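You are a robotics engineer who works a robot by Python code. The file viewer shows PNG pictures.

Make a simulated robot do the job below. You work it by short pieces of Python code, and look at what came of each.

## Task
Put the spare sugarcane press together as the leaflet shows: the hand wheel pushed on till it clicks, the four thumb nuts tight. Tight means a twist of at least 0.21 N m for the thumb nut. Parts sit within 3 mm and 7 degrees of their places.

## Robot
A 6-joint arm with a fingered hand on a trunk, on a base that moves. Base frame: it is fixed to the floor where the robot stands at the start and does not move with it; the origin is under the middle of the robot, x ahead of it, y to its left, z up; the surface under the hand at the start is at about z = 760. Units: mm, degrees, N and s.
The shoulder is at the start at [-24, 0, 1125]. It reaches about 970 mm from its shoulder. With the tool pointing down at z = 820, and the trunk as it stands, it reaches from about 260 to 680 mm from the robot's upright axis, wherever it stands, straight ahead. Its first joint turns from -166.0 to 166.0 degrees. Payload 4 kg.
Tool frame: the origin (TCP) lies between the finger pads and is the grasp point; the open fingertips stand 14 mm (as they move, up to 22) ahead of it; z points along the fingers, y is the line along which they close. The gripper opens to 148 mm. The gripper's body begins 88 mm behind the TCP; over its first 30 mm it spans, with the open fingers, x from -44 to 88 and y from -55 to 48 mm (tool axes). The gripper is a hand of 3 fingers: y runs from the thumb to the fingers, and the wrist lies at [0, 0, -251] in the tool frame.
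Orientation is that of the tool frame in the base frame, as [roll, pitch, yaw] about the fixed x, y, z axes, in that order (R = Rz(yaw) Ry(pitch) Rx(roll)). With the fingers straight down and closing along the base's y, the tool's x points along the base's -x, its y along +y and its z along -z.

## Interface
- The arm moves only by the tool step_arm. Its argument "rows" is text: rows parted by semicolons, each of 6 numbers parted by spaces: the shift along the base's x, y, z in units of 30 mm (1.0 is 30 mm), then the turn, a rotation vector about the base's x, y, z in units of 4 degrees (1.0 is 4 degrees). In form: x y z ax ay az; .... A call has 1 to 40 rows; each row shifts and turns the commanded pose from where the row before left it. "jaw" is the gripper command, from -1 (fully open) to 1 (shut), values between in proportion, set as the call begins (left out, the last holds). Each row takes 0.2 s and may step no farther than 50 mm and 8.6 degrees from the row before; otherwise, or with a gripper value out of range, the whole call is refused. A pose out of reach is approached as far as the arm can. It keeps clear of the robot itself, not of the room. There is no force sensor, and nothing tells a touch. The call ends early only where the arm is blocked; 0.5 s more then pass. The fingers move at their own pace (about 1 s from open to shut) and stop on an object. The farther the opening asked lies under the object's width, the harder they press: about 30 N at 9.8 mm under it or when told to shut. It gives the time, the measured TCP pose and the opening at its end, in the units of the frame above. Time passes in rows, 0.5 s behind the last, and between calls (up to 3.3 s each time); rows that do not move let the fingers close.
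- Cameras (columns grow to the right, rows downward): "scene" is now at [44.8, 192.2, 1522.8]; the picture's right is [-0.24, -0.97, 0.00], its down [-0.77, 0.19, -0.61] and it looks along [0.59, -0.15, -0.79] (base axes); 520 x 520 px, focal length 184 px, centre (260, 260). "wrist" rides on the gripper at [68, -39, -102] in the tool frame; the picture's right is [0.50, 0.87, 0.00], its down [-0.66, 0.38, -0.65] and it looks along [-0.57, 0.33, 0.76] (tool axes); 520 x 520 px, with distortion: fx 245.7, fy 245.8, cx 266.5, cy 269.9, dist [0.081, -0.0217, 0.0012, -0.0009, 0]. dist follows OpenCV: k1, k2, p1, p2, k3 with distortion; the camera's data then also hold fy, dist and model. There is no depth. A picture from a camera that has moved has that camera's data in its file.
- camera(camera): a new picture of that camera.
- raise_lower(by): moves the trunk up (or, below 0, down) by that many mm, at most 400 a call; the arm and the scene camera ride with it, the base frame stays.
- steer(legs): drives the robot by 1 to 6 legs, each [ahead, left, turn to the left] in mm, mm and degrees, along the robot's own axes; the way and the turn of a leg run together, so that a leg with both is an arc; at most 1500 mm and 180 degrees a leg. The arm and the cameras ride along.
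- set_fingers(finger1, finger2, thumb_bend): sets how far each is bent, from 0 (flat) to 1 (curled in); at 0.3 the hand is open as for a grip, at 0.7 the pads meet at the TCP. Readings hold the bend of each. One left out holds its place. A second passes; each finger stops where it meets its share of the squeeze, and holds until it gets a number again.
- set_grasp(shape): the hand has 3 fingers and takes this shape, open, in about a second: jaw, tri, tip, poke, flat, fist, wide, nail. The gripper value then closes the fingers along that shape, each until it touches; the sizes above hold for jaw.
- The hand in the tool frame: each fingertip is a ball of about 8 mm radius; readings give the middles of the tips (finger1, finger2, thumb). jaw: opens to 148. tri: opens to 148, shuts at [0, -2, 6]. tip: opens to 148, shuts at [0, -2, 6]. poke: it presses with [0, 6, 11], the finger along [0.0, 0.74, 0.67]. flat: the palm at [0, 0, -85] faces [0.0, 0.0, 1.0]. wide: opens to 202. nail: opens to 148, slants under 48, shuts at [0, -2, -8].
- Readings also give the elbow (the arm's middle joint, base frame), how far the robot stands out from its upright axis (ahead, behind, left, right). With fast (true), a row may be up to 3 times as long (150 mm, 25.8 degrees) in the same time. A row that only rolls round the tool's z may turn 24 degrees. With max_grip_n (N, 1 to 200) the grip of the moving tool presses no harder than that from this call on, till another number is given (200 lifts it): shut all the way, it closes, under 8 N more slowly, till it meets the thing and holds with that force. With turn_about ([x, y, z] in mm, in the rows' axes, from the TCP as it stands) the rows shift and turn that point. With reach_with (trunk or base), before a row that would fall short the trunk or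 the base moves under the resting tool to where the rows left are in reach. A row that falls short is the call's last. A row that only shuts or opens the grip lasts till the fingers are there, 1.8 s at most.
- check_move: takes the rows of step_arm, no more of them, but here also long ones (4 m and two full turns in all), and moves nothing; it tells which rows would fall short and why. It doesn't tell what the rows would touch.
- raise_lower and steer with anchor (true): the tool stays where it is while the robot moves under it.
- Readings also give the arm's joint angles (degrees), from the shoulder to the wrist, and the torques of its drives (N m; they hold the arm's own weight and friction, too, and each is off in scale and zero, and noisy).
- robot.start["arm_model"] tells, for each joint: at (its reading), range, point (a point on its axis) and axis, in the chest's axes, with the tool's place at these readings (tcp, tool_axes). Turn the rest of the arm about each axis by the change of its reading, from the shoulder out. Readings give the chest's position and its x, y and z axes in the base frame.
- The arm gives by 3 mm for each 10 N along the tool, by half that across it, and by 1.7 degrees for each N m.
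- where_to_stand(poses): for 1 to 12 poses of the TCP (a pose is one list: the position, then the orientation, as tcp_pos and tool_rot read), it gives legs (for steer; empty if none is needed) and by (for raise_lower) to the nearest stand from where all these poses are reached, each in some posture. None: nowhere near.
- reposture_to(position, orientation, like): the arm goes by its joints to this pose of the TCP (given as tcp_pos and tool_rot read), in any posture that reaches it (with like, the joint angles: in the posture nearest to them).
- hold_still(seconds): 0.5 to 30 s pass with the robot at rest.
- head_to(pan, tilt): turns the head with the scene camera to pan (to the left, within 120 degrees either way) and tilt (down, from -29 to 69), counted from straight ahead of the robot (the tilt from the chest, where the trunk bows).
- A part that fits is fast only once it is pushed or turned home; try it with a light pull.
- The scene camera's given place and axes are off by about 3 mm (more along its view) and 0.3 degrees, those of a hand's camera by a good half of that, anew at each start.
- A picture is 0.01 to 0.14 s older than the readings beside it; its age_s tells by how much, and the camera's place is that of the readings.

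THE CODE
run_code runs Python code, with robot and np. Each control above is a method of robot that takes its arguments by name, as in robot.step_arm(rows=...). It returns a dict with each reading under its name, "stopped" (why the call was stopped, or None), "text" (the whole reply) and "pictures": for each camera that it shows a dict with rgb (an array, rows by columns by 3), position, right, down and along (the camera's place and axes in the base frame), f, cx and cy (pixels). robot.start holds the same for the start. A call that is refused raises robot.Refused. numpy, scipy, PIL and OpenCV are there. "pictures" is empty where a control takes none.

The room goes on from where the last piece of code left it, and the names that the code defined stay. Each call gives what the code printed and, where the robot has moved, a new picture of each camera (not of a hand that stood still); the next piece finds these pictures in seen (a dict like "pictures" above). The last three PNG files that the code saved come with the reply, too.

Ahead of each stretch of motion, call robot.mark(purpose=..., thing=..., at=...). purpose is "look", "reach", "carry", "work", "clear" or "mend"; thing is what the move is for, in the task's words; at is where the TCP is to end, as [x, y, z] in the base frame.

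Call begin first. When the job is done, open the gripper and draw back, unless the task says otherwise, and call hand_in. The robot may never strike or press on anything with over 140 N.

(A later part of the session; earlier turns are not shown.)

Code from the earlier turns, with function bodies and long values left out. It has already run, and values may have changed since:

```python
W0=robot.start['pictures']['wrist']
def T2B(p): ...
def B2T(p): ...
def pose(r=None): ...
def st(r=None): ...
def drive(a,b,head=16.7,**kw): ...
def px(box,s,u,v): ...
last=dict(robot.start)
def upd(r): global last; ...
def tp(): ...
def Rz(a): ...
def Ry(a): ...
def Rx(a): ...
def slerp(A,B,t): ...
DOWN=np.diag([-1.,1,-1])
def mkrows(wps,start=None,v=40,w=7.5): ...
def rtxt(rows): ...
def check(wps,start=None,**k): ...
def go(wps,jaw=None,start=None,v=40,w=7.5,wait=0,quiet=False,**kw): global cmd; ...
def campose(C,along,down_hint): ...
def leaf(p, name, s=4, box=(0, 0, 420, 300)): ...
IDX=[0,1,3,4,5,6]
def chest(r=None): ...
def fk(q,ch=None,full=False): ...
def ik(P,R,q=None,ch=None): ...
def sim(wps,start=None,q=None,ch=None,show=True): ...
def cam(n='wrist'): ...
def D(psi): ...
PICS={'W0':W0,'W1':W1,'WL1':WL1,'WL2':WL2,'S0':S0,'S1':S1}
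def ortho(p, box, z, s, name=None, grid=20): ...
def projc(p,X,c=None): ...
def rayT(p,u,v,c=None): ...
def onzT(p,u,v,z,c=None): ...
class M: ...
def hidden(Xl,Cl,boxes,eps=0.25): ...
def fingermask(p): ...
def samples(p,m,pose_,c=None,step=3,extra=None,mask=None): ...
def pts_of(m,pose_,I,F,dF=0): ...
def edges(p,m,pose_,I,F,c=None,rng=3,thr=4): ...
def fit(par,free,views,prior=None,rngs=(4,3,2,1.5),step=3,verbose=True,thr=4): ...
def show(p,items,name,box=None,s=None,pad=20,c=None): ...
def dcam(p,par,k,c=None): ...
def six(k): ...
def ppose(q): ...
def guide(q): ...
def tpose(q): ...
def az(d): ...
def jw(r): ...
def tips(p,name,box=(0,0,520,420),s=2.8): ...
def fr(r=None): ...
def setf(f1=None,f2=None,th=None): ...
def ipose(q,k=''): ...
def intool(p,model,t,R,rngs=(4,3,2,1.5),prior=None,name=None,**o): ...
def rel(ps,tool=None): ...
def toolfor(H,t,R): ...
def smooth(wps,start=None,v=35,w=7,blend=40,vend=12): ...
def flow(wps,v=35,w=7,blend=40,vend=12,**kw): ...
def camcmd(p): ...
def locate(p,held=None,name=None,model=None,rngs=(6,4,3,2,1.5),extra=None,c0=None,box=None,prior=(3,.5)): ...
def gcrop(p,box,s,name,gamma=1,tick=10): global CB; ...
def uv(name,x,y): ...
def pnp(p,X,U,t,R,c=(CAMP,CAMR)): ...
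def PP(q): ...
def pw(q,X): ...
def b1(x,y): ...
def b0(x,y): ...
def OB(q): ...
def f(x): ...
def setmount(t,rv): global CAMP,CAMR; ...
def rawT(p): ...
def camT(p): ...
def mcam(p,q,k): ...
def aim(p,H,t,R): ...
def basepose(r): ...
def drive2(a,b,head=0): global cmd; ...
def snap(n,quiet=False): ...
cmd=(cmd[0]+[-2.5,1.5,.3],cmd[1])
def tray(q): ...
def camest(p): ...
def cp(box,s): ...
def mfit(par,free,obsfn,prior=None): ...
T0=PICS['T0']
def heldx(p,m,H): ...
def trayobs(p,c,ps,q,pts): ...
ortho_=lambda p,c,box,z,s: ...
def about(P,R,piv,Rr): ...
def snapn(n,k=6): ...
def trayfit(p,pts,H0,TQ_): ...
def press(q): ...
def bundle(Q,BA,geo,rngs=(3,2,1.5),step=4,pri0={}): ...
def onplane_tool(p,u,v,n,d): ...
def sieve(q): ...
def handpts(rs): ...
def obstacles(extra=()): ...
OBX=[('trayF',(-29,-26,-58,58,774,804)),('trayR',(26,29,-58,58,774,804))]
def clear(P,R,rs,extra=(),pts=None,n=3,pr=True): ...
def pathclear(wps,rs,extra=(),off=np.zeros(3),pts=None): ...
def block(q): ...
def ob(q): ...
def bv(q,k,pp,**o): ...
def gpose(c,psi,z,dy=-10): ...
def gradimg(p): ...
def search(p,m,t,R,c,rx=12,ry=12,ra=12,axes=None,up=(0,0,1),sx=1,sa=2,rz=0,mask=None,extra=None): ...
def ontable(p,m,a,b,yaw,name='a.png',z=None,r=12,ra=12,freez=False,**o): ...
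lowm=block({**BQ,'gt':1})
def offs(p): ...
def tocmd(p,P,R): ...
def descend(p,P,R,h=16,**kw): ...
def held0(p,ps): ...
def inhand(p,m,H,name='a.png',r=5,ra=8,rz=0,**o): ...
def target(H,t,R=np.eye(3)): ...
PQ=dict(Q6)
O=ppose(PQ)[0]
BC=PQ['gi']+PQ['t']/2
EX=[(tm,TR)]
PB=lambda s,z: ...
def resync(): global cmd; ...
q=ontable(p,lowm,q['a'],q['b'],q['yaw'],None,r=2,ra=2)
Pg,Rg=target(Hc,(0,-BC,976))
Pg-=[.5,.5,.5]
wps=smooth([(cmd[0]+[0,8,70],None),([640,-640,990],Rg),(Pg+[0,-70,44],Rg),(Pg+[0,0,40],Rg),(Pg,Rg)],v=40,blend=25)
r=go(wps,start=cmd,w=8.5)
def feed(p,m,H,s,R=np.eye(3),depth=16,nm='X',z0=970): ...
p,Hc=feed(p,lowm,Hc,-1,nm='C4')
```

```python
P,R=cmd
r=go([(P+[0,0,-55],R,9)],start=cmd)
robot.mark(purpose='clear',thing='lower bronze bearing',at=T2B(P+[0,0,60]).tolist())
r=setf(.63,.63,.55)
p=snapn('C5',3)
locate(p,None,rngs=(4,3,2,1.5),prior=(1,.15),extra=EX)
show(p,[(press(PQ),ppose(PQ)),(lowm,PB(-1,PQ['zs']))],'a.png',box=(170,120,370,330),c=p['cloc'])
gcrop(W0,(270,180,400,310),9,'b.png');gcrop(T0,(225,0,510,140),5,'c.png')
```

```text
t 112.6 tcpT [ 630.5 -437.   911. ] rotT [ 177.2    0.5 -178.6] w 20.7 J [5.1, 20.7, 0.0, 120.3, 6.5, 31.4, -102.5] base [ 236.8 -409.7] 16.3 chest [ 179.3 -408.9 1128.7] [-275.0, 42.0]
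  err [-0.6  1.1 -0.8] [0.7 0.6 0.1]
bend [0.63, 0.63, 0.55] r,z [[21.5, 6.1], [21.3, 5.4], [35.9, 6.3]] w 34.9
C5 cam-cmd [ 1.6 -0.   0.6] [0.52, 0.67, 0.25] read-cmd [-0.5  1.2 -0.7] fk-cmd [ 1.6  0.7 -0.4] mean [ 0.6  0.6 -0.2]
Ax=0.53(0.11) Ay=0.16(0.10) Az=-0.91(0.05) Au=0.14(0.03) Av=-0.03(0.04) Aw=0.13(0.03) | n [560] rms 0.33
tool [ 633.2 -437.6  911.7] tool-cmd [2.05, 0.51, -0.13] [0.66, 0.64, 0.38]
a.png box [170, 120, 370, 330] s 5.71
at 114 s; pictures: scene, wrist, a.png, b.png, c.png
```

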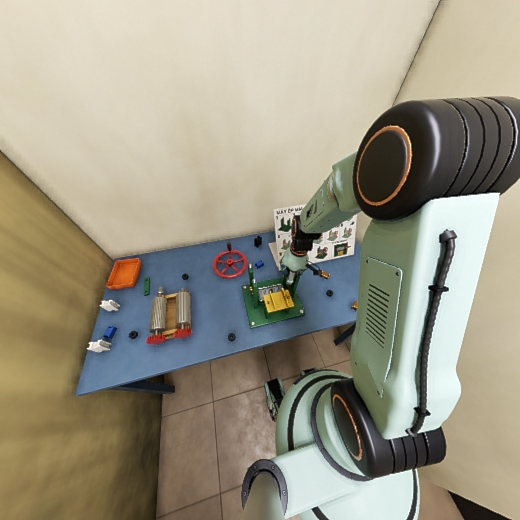

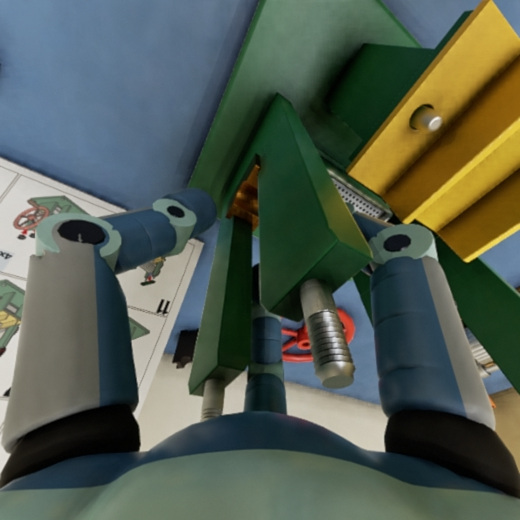

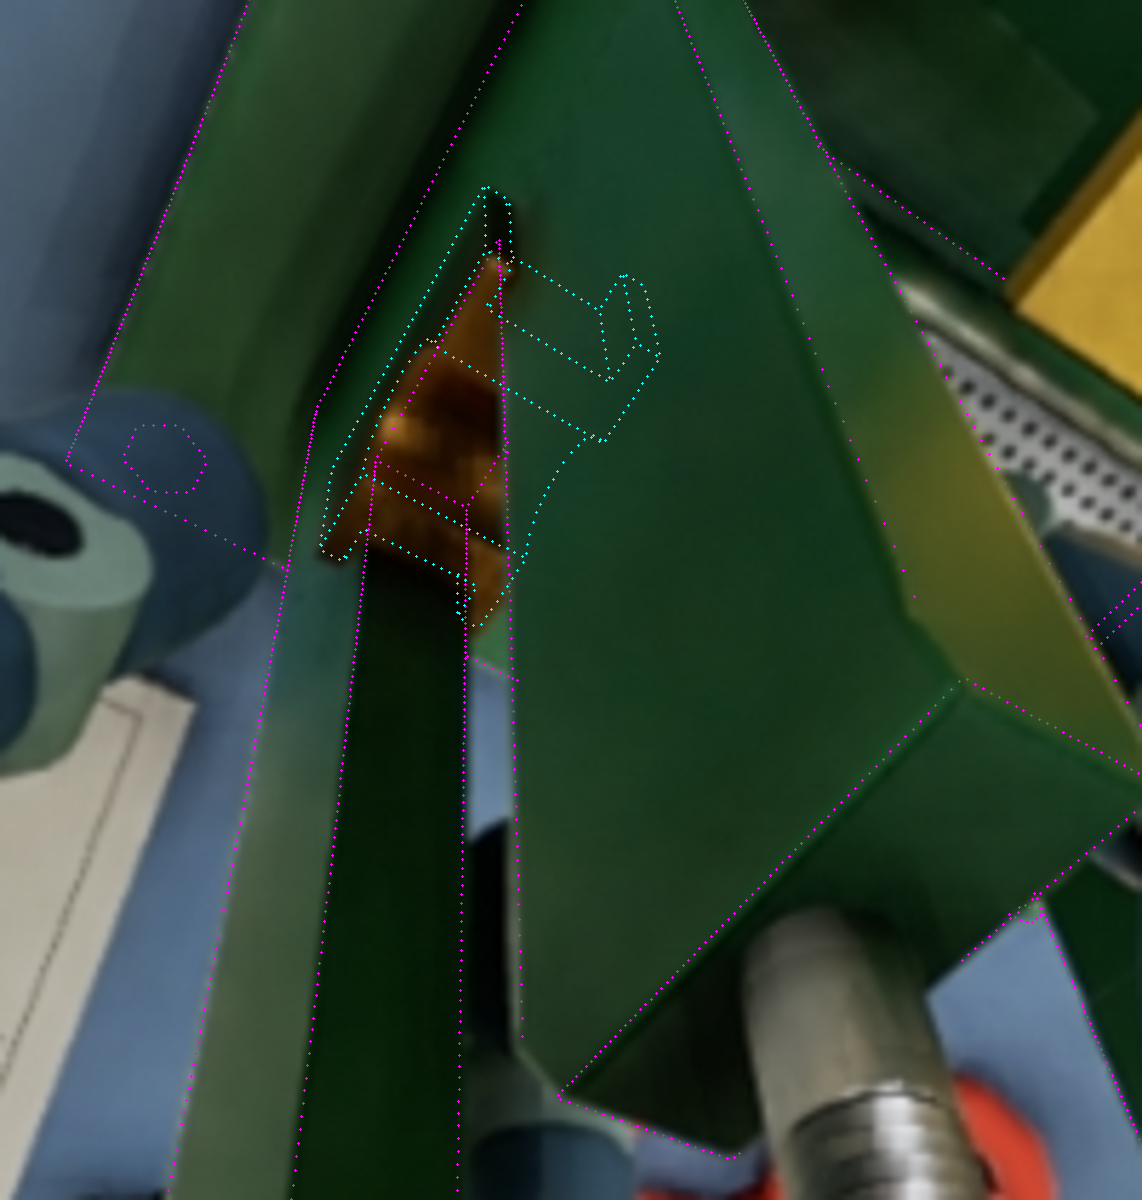

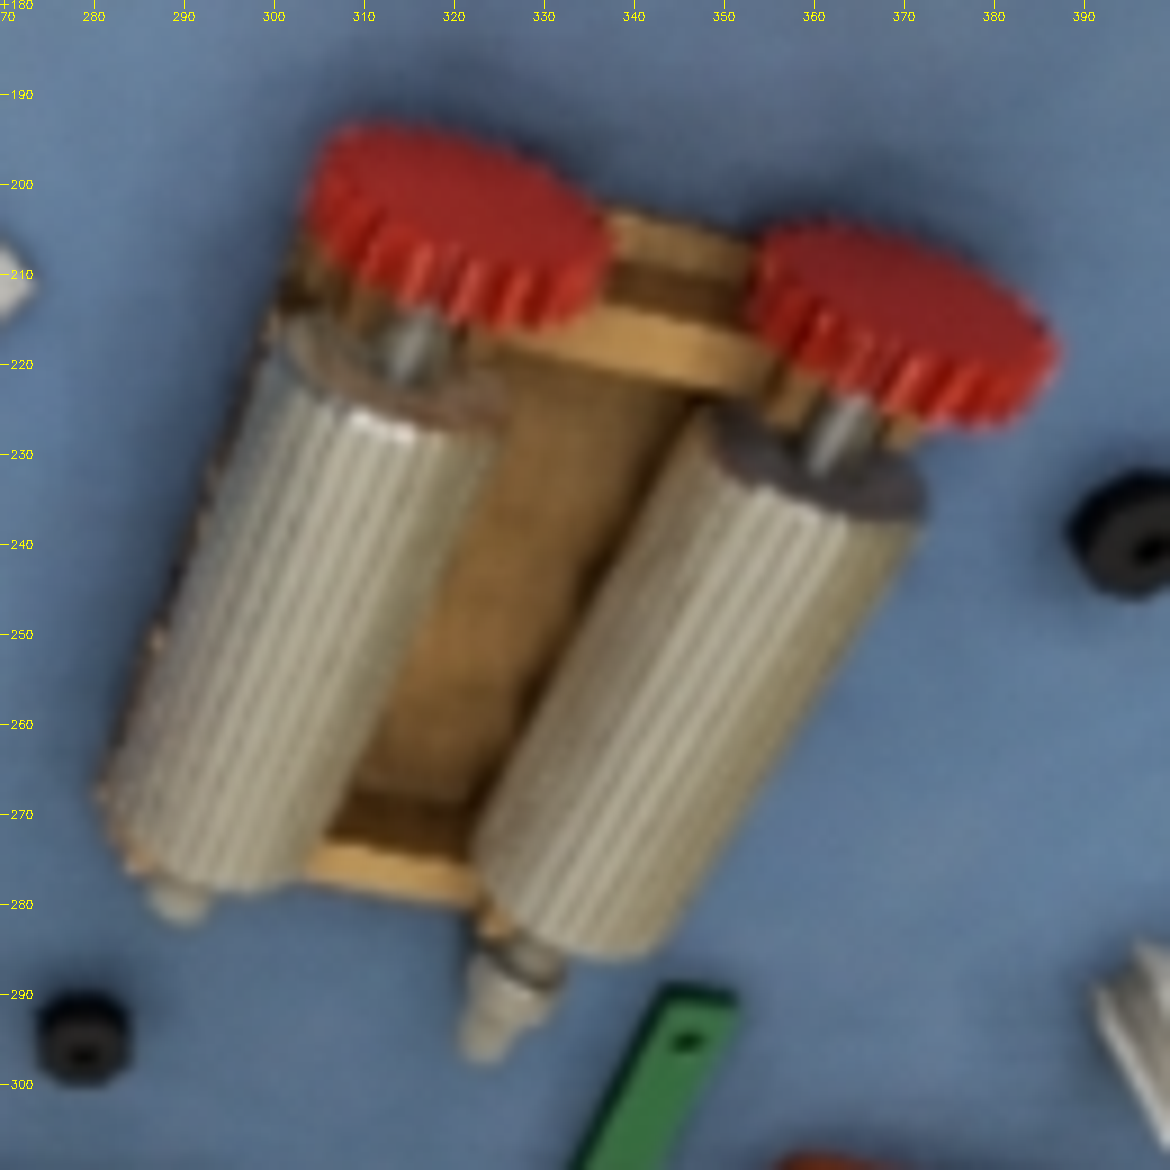

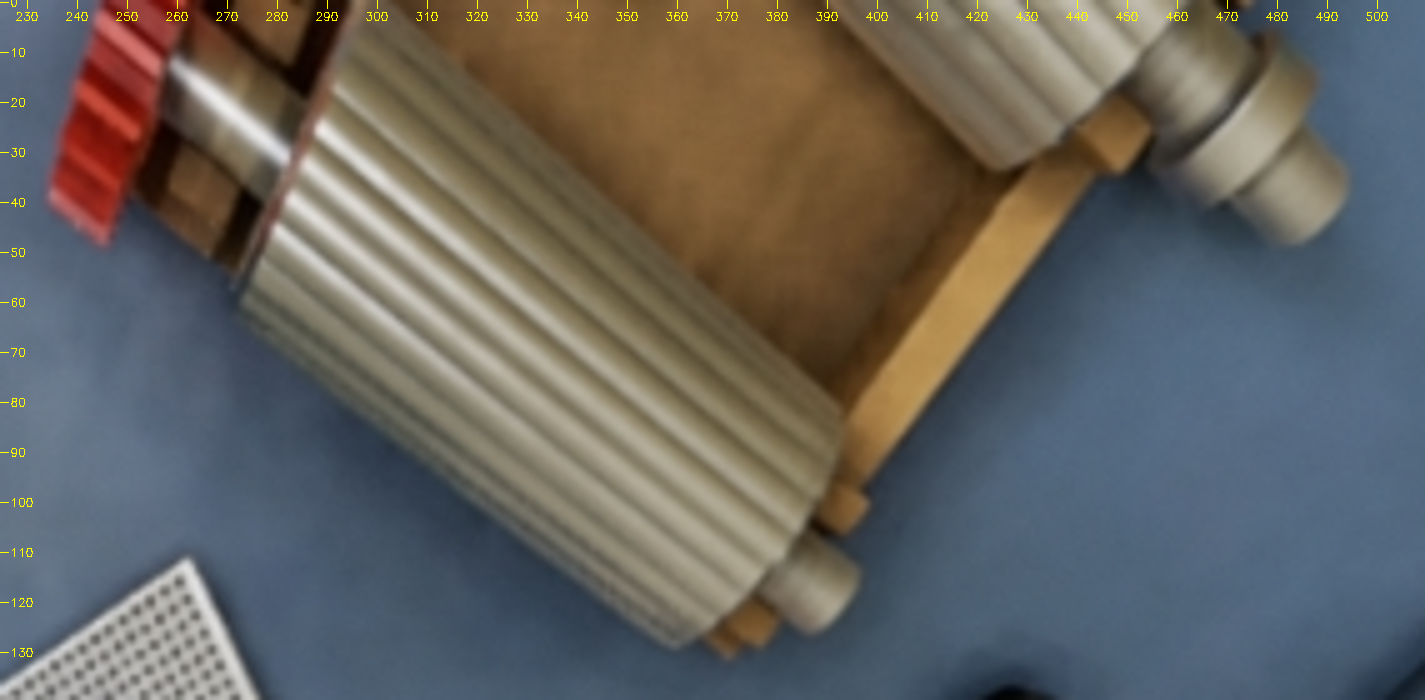

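```python
_hid=hidden
def hidden(Xl,Cl,boxes,eps=0.25):
    h=_hid(Xl,Cl,[b for b in boxes if len(b)==2],eps);d=Cl-Xl
    for b in boxes:
        if len(b)==2: continue
        r_,y0,y1=b;r_=r_-eps*1.6-.02*r_*(eps>0);y0=y0+eps;y1=y1-eps
        A_=d[:,0]**2+d[:,2]**2+1e-12;B_=Xl[:,0]*d[:,0]+Xl[:,2]*d[:,2];C_=Xl[:,0]**2+Xl[:,2]**2-r_*r_
        di=B_*B_-A_*C_;sq=np.sqrt(np.maximum(di,0));dy=np.where(abs(d[:,1])<1e-9,1e-9,d[:,1])
        ta=(y0-Xl[:,1])/dy;tb=(y1-Xl[:,1])/dy
        tn=np.maximum((-B_-sq)/A_,np.minimum(ta,tb));tf=np.minimum((-B_+sq)/A_,np.maximum(ta,tb))
        h|=(di>0)&(tf>np.maximum(tn,0))&(tn<1)
    return h
def lathe(secs,Cl,skip=()):
    m=M()
    for i,(r_,y0,y1) in enumerate(secs):
        m.box.append((r_,min(y0,y1),max(y0,y1)))
        if i in skip: continue
        for y in (y0,y1):
            t=np.arange(24)*np.pi/12;m.poly(np.c_[r_*1.004*np.cos(t),np.full(24,y),r_*1.004*np.sin(t)])
        dd=np.hypot(Cl[0],Cl[2]);a0=np.arctan2(Cl[2],Cl[0]);da=np.arccos(min(1,r_/dd))
        for s in(1,-1): m.seg.append(tuple(np.array([r_*np.cos(a0+s*da),y,r_*np.sin(a0+s*da)]) for y in(y0,y1)))
    return m
def roller(q,Cl,upper=False,skip=()):
    secs=[(q['R'],-q['Lb'],q['Lb']),(q['rs'],q['Lb'],q['g0']),(q['Rg'],q['g0'],q['g1'])]
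    secs+=[(q['rs'],-q['c0'],-q['Lb']),(q['rc'],-q['c1'],-q['c0']),(q['re'],-q['e2'],-q['c1'])] if upper else [(q['rs'],-q['e1'],-q['Lb'])]
    return lathe(secs,Cl,skip)
def rv(q,ps,c,**k): return roller(q,ps[1].T@(c[0]-ps[0]),**k),ps,c
RQ=dict(R=26,Lb=66,rs=7.5,g0=92,g1=103,Rg=30,e1=92,c0=92,c1=101,rc=12,re=7.5,e2=120,a1=660,b1=8,a2=660,b2=103,zr=805,yr=90)
rp=lambda q,k:(np.array([q['a'+k],q['b'+k],q['zr']]),Rz(q['yr']))
cT0=camT(T0);cW0=camT(W0);B1=PICS['B1'];cB1=camest(B1);V1=PICS['V1']
aw=cp((270,180),9);at=cp((225,0),5)
def ob(q):
    w=lambda k,*x: rp(q,k)[1]@np.array(x,float)+rp(q,k)[0]
    return [(W0,cW0,w('1',0,q['g1'],0),aw(460,205)),(W0,cW0,w('2',0,q['g1'],0),aw(903,305)),(W0,cW0,w('1',0,q['Lb'],0),aw(398,368)),(W0,cW0,w('2',0,q['Lb'],0),aw(815,458)),
      (T0,cT0,w('1',0,-q['e1'],0),at(832,600)),(T0,cT0,w('2',0,-q['e2'],0),at(1312,210)),(T0,cT0,w('1',0,q['Lb'],0),at(290,155)),(T0,cT0,w('1',0,q['g0'],0),at(160,85)),(W0,cW0,w('1',0,-q['e1'],0),aw(178,903)),(W0,cW0,w('2',0,-q['e2'],0),aw(485,1045))]
RQ=mfit(RQ,['a1','b1','a2','b2','zr','yr','g0','g1','e1','e2'],ob,prior=dict(g0=4,g1=4,e1=4,e2=6))
show(W0,[rv(RQ,rp(RQ,'1'),cW0),rv(RQ,rp(RQ,'2'),cW0,upper=True)],'a.png');show(T0,[rv(RQ,rp(RQ,'1'),cT0),rv(RQ,rp(RQ,'2'),cT0,upper=True)],'b.png');show(B1,[rv(RQ,rp(RQ,'1'),cB1),rv(RQ,rp(RQ,'2'),cB1,upper=True)],'c.png')
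```

```text
a1=646.53 b1=6.21 a2=646.43 b2=100.96 zr=807.10 yr=90.40 g0=91.36 g1=104.02 e1=92.29 e2=124.68 res [-0.4  0.1 -0.5 -0.5 -0.9  0.5 -0.7 -0.  -0.3  0.1  0.2 -0.5 -2.   1.7  1.9 -2.3  0.   0.3 -0.5  0.3]
a.png box [261, 174, 405, 318] s 8.33
b.png box [214, 0, 515, 150] s 3.99
c.png box [226, 302, 520, 459] s 4.08
at 114 s; pictures: a.png, b.png, c.png
```

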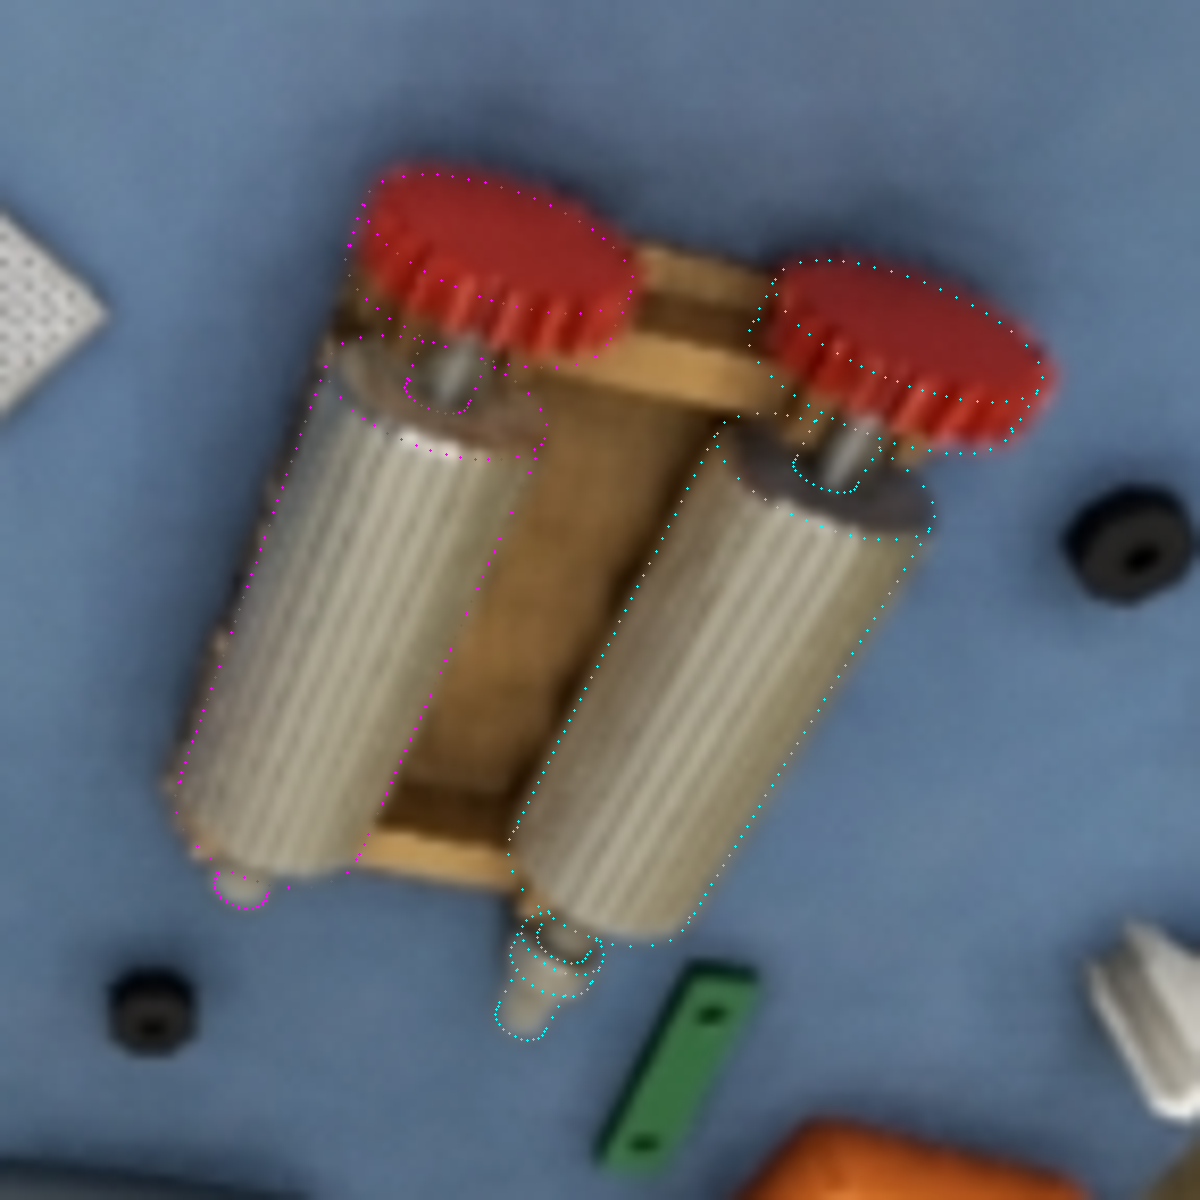

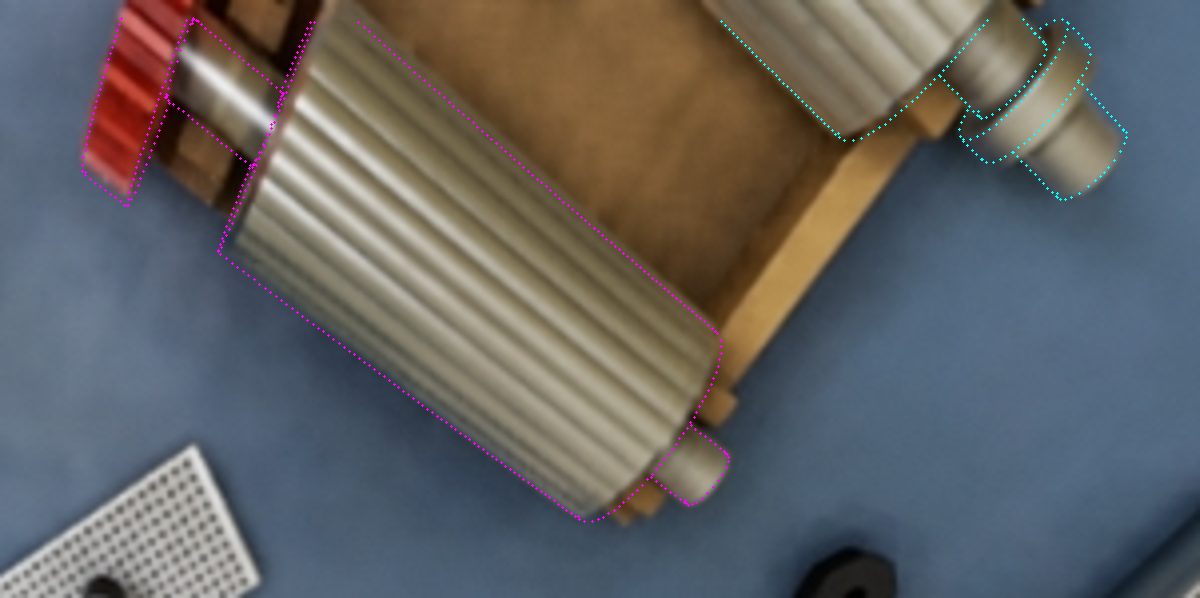

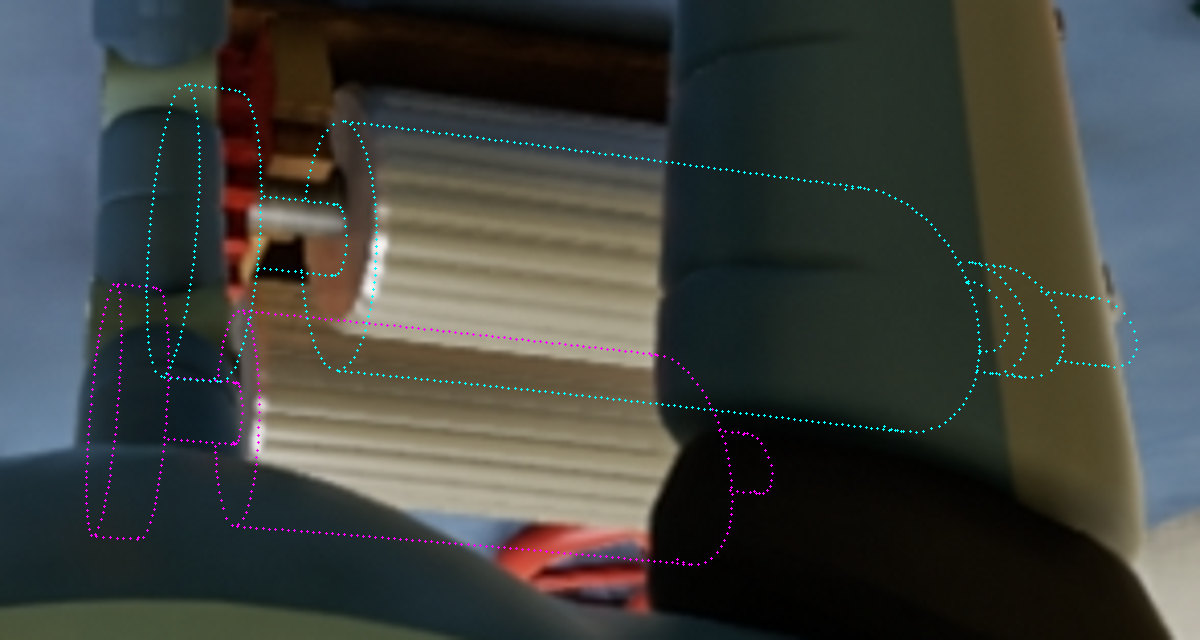

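```python
RQ.update(zr=800.5,a1=649,a2=649,b1=7.5,b2=103.5,R=25.5)
def ex(q,k,up): 
    m=roller(q,np.array([0,0,300.]),up);return dict(extra=[(m,rp(q,k))])
V=[]
for pp,c in [(W0,cW0),(T0,cT0),(B1,cB1)]:
    V+=[(pp,lambda q,c=c:rv(q,rp(q,'1'),c),ex(RQ,'2',True)),(pp,lambda q,c=c:rv(q,rp(q,'2'),c,upper=True))]
RQ=fit(RQ,list(RQ),V,rngs=(4,3,2,1.5),step=2,prior=dict(Lb=2,R=1,g0=2,g1=2,c0=2,c1=2,rc=1,re=1,rs=1))
show(T0,[rv(RQ,rp(RQ,'1'),cT0),rv(RQ,rp(RQ,'2'),cT0,upper=True)],'b.png');show(B1,[rv(RQ,rp(RQ,'2'),cB1,upper=True)],'c.png')
ZA=PQ['zs']+19.3-8.5+7.5;print('lower axis z',ZA)
OBX[:]=[('tray',(-29,29,-58,58,774,804)),('knob',(-7,7,-7,7,800,821))]
def rolpose(tilt,psi,dy,z,dz=6):
    R=Ry(tilt)@D(psi);return O+[0,0,z]-R@np.array(list(dy)+[dz]),R
for name,psi,dy,rs in [('thumb rear',90,(0,-14),(39,39,47.5)),('thumb front',-90,(0,-14),(39,39,47.5)),('thumb rear d20',90,(0,-20),(27,27,53.5)),('thumb front d20',-90,(0,-20),(27,27,53.5)),('f2 front',-210,az(150)[:2]*14,(39,47.5,39))]:
  for tl in (30,45,55,65):
    print(name,tl,end=' ');clear(*rolpose(tl,psi,dy,ZA),rs)
```

```text
R=26.99(0.06) Lb=65.28(0.10) rs=7.82(0.10) g0=91.99(0.18) g1=104.75(0.20) Rg=30.54(0.28) e1=95.36(0.35) c0=93.61(0.24) c1=105.96(0.27) rc=11.86(0.15) re=6.84(0.16) e2=128.06(0.41) a1=646.86(0.13) b1=7.86(0.06) a2=647.64(0.13) b2=104.18(0.09) zr=800.42(0.12) yr=89.64(0.05) | n [179, 233, 323, 152, 5, 122] rms 0.33
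b.png box [214, 0, 514, 148] s 4.0
c.png box [242, 292, 520, 419] s 4.32
lower axis z 864.2035891668427
thumb rear 30 [ -9.1   0.  876.4] [(7.3, 'guide', 'tip'), (7.7, 'post', 'cam'), (8.8, 'post', 'mid')]
thumb rear 45 [ -5.7   0.  878.3] [(10.5, 'post', 'mid'), (10.5, 'post', 'mid'), (13.1, 'guide', 'tip')]
thumb rear 55 [ -3.1   0.  879.1] [(8.5, 'post', 'mid'), (8.5, 'post', 'mid'), (10.0, 'knob', 'tip')]
thumb rear 65 [ -0.5   0.  879.4] [(4.4, 'knob', 'tip'), (8.5, 'post', 'mid'), (8.5, 'post', 'mid')]
thumb front 30 [ 15.1   0.  862.4] [(-13.9, 'post', 'cam'), (-7.8, 'stud', 'cam'), (6.7, 'guide', 'tip')]
thumb front 45 [ 14.1   0.  858.5] [(-4.3, 'post', 'cam'), (5.9, 'stud', 'cam'), (12.7, 'guide', 'tip')]
thumb front 55 [ 12.9   0.  856.2] [(9.1, 'post', 'cam'), (15.0, 'post', 'mid'), (15.7, 'plate', 'mid')]
thumb front 65 [ 11.4   0.  854.1] [(14.0, 'plate', 'mid'), (14.0, 'plate', 'mid'), (14.0, 'post', 'mid')]
thumb rear d20 30 [-14.3   0.  879.4] [(3.4, 'post', 'cam'), (7.3, 'guide', 'tip'), (7.3, 'gwall', 'tip')]
thumb rear d20 45 [ -9.9   0.  882.6] [(12.8, 'gwall', 'tip'), (12.8, 'gwall', 'tip'), (13.1, 'guide', 'tip')]
thumb rear d20 55 [ -6.6   0.  884. ] [(10.0, 'knob', 'tip'), (12.8, 'post', 'mid'), (12.8, 'post', 'mid')]
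thumb rear d20 65 [ -3.    0.  884.9] [(4.4, 'knob', 'tip'), (12.8, 'post', 'mid'), (12.8, 'post', 'mid')]
thumb front d20 30 [ 20.3   0.  859.4] [(-13.9, 'post', 'cam'), (-3.0, 'stud', 'cam'), (6.7, 'guide', 'tip')]
thumb front d20 45 [ 18.4   0.  854.3] [(-1.7, 'post', 'cam'), (10.9, 'stud', 'cam'), (12.7, 'guide', 'tip')]
thumb front d20 55 [ 16.4   0.  851.3] [(12.5, 'post', 'cam'), (17.0, 'knob', 'tip'), (18.2, 'guide', 'tip')]
thumb front d20 65 [ 13.9   0.  848.6] [(13.2, 'knob', 'tip'), (18.7, 'plate', 'mid'), (18.7, 'plate', 'mid')]
f2 front 30 [ 15.1   0.  862.4] [(6.7, 'guide', 'tip'), (10.9, 'shelf', 'tip'), (14.6, 'post', 'mid')]
f2 front 45 [ 14.1   0.  858.5] [(12.7, 'guide', 'tip'), (15.4, 'post', 'mid'), (15.4, 'post', 'mid')]
f2 front 55 [ 12.9   0.  856.2] [(15.0, 'post', 'mid'), (15.0, 'post', 'mid'), (15.7, 'plate', 'mid')]
f2 front 65 [ 11.4   0.  854.1] [(14.0, 'plate', 'mid'), (14.0, 'plate', 'mid'), (14.0, 'post', 'mid')]
at 114 s; pictures: b.png, c.png
```

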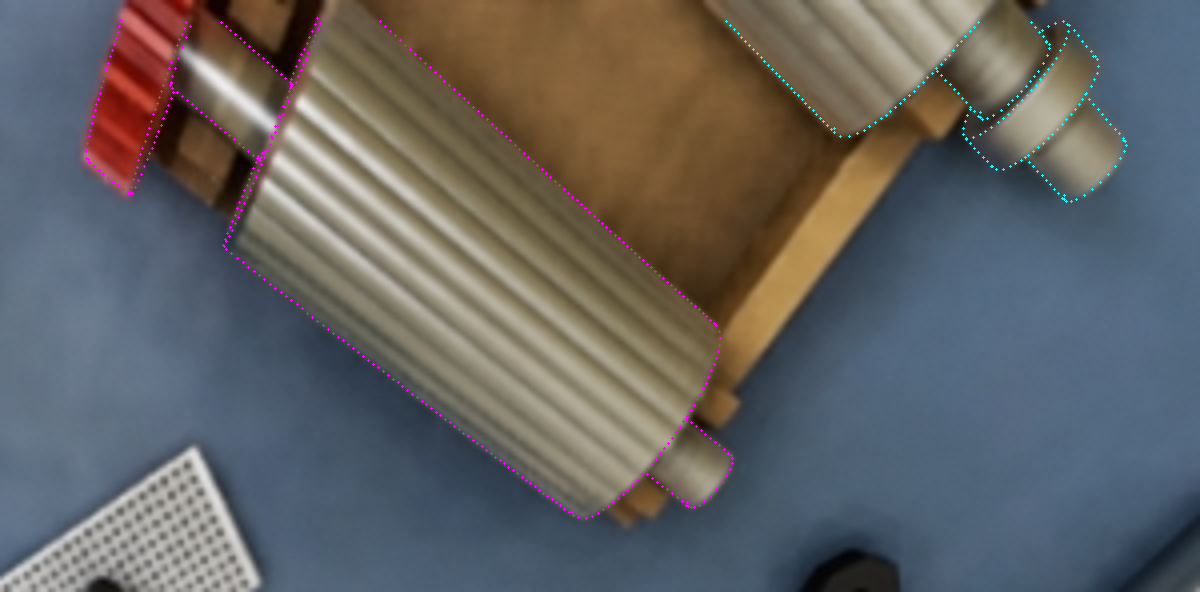

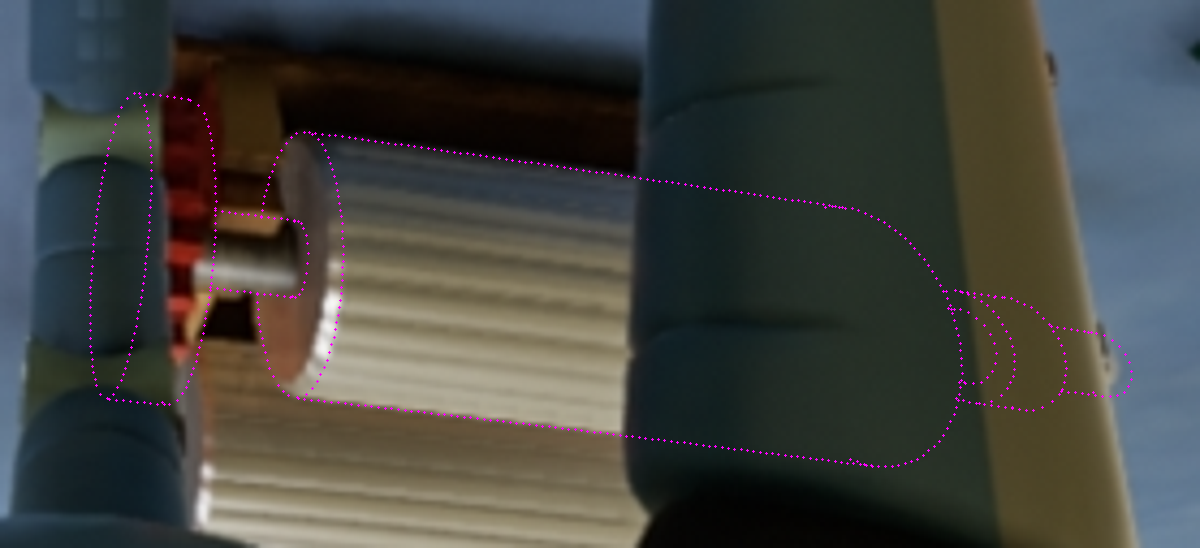

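```python
for tl in (35,40,45,50):
    print(tl,end=' ');clear(*rolpose(tl,90,(0,-13),ZA,0),(45,45,47));print('  open',end=' ');clear(*rolpose(tl,90,(0,-13),ZA,0),(55,55,55));print('  +15',end=' ');clear(*rolpose(tl,90,(0,-13),ZA+15,0),(45,45,47))
def chat(a,b,h=0):
    b0_,h0=basepose(last);cp_,cR=chest();return np.array([a,b,0])+Rz(h-h0)@(cp_-b0_),Rz(h-h0)@cR
for stand in [(270,-220),(280,-170)]:
    ch=chat(*stand);print(stand)
    Rp=D(-180.4);Pp=np.array([643,7.9,800.4])-Rp@[0,-13,0]
    q_,e=ik(Pp,Rp,[-30,35,0,100,0,40,120],ch);print(q_[IDX],e)
    sim([(Pp+[0,0,200],Rp),rolpose(42,-270,(0,-13),1030,0),rolpose(42,-270,(0,-13),ZA,0)],(Pp,Rp),q_,ch)
```

```text
35 [-10.6   0.  871.7] [(3.9, 'guide', 'tip'), (8.1, 'post', 'mid'), (8.1, 'post', 'mid')]
  open [-10.6   0.  871.7] [(-0.2, 'guide', 'tip'), (4.2, 'shelf', 'tip'), (5.5, 'post', 'mid')]
  +15 [-10.6   0.  886.7] [(7.5, 'guide', 'tip'), (8.1, 'post', 'mid'), (8.1, 'post', 'mid')]
40 [-10.    0.  872.6] [(5.4, 'guide', 'tip'), (9.7, 'shelf', 'tip'), (10.6, 'post', 'mid')]
  open [-10.    0.  872.6] [(1.6, 'guide', 'tip'), (6.7, 'shelf', 'tip'), (7.0, 'post', 'mid')]
  +15 [-10.    0.  887.6] [(10.4, 'guide', 'tip'), (10.6, 'post', 'mid'), (10.6, 'post', 'mid')]
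45 [ -9.2   0.  873.4] [(7.2, 'guide', 'tip'), (10.1, 'knob', 'tip'), (10.6, 'post', 'prox')]
  open [ -9.2   0.  873.4] [(4.3, 'guide', 'tip'), (8.2, 'post', 'mid'), (8.2, 'post', 'mid')]
  +15 [ -9.2   0.  888.4] [(10.6, 'post', 'prox'), (10.6, 'post', 'prox'), (12.1, 'gwall', 'tip')]
50 [ -8.4   0.  874.2] [(7.0, 'knob', 'tip'), (8.2, 'post', 'mid'), (8.2, 'post', 'mid')]
  open [ -8.4   0.  874.2] [(5.6, 'post', 'mid'), (5.6, 'post', 'mid'), (7.5, 'guide', 'tip')]
  +15 [ -8.4   0.  889.2] [(8.2, 'post', 'mid'), (8.2, 'post', 'mid'), (13.6, 'gwall', 'tip')]
(270, -220)
[-27.8  38.9 113.2  -9.7  21.4 127. ] 4.964835084106484e-10
[ 642.9   -5.1 1000.4] [-29.4  15.2 110.9  -5.1  47.4 123. ] 
[ 622.6 -365.  1038.7] [ 15.4  31.2  86.8  -8.6  95.4 166.4] 
[ 622.6 -365.   872.9] [ 14.8  47.2  88.1  -8.5  78.3 169.4] 
(280, -170)
[-22.5  36.5 119.3  -9.7  17.4 122. ] 2.1037718191105526e-13
[ 642.9   -5.1 1000.4] [-23.9  11.2 116.9  -4.3  45.1 117.2] 
[ 622.6 -365.  1038.7] [ 20.6  32.2  85.4 -11.5  95.  161.7] 
[ 622.6 -365.   872.9] [ 19.8  48.   86.7 -11.3  78.3 165.7]
at 114 s; pictures: none, as the robot has not moved
```

```python
import inspect
P,R=cmd
robot.mark(purpose='clear',thing='lower bearing',at=T2B(P+[-5,0,122]).tolist())
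r=flow([(P+[0,0,95],R),(P+[-5,0,122],R)],max_grip_n=30)
print(r['stopped'])
p=snapn('both_in',3)
gcrop(p,(0,0,520,520),2,'a.png',0.8)
```

```text
t 115.4 tcpT [ 625.1 -439.1 1034.7] rotT [ 177.4    0.6 -178.7] w 35.0 J [5.6, 6.6, 0.0, 116.1, 4.5, 49.5, -100.3] base [ 236.8 -409.7] 16.3 chest [ 179.3 -408.9 1128.7] [-275.0, 42.0]
  err [-1.  -1.   0.9] [0.5 0.5 0. ]
None
both_in cam-cmd [ 0.4 -1.4  0.7] [0.39, 0.46, 0.31] read-cmd [-1.  -1.   0.9] fk-cmd [ 0.3 -0.9 -0. ] mean [-0.5 -1.1  0.5]
at 115 s; pictures: scene, wrist, a.png
```

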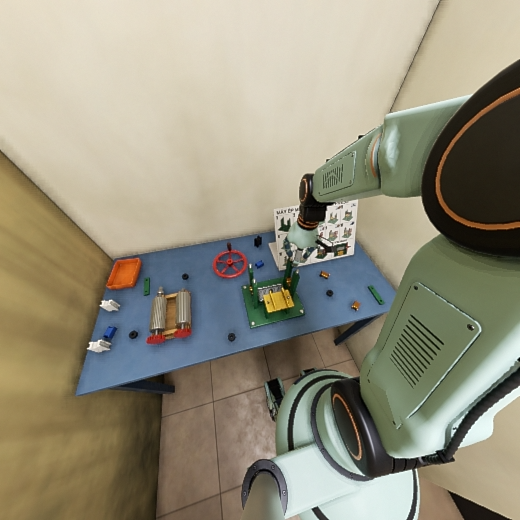

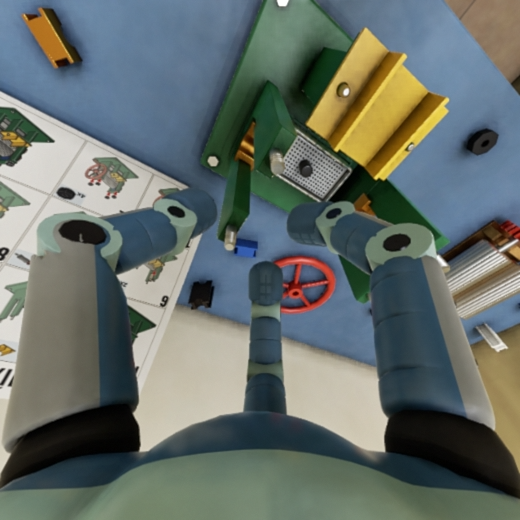

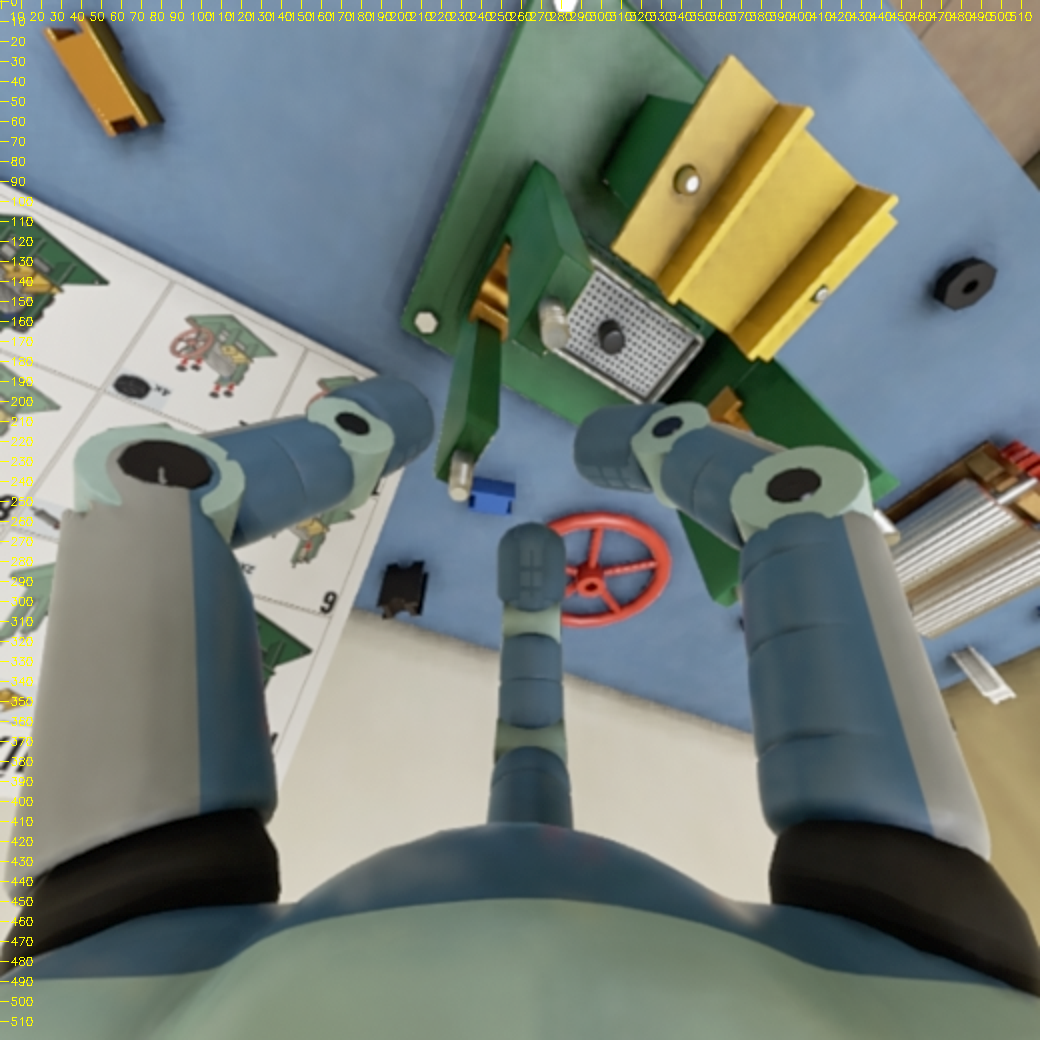

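```python
robot.mark(purpose='reach',thing='lower roller',at=T2B(np.array([643,-5,800.])).tolist())
r=drive2(280,-170);print(r['stopped'])
resync()
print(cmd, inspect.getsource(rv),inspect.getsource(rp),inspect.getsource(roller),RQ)
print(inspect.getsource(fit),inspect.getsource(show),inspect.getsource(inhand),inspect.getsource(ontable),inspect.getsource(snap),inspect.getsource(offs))
```

```text
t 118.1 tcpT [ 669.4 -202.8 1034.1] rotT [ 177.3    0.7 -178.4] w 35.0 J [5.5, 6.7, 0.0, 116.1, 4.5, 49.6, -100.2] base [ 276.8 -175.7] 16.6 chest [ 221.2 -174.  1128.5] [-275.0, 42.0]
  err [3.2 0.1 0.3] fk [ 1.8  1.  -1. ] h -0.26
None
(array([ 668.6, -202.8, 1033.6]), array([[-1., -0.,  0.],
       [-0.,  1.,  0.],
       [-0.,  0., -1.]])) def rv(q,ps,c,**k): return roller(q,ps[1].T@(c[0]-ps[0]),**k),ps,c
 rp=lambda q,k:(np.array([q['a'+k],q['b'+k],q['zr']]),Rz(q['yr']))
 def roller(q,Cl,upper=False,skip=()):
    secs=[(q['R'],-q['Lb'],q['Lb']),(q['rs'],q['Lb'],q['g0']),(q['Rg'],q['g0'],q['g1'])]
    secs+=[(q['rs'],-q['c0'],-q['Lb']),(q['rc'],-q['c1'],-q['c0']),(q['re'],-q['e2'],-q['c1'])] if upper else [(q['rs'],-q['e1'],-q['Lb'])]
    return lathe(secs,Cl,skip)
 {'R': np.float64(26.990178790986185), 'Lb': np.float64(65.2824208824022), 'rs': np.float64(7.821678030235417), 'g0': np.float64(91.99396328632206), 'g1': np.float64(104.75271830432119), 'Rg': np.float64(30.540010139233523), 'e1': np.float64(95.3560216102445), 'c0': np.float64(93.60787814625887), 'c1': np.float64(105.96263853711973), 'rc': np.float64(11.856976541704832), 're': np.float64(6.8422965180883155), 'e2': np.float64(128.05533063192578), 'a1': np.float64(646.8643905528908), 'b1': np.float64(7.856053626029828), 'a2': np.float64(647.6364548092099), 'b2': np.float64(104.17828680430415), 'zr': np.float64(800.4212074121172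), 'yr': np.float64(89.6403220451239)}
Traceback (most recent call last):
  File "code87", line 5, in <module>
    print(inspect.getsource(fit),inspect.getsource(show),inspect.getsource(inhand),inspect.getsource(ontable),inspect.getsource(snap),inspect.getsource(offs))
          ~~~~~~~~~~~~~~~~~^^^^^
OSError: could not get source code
at 118 s; pictures: scene, wrist
```

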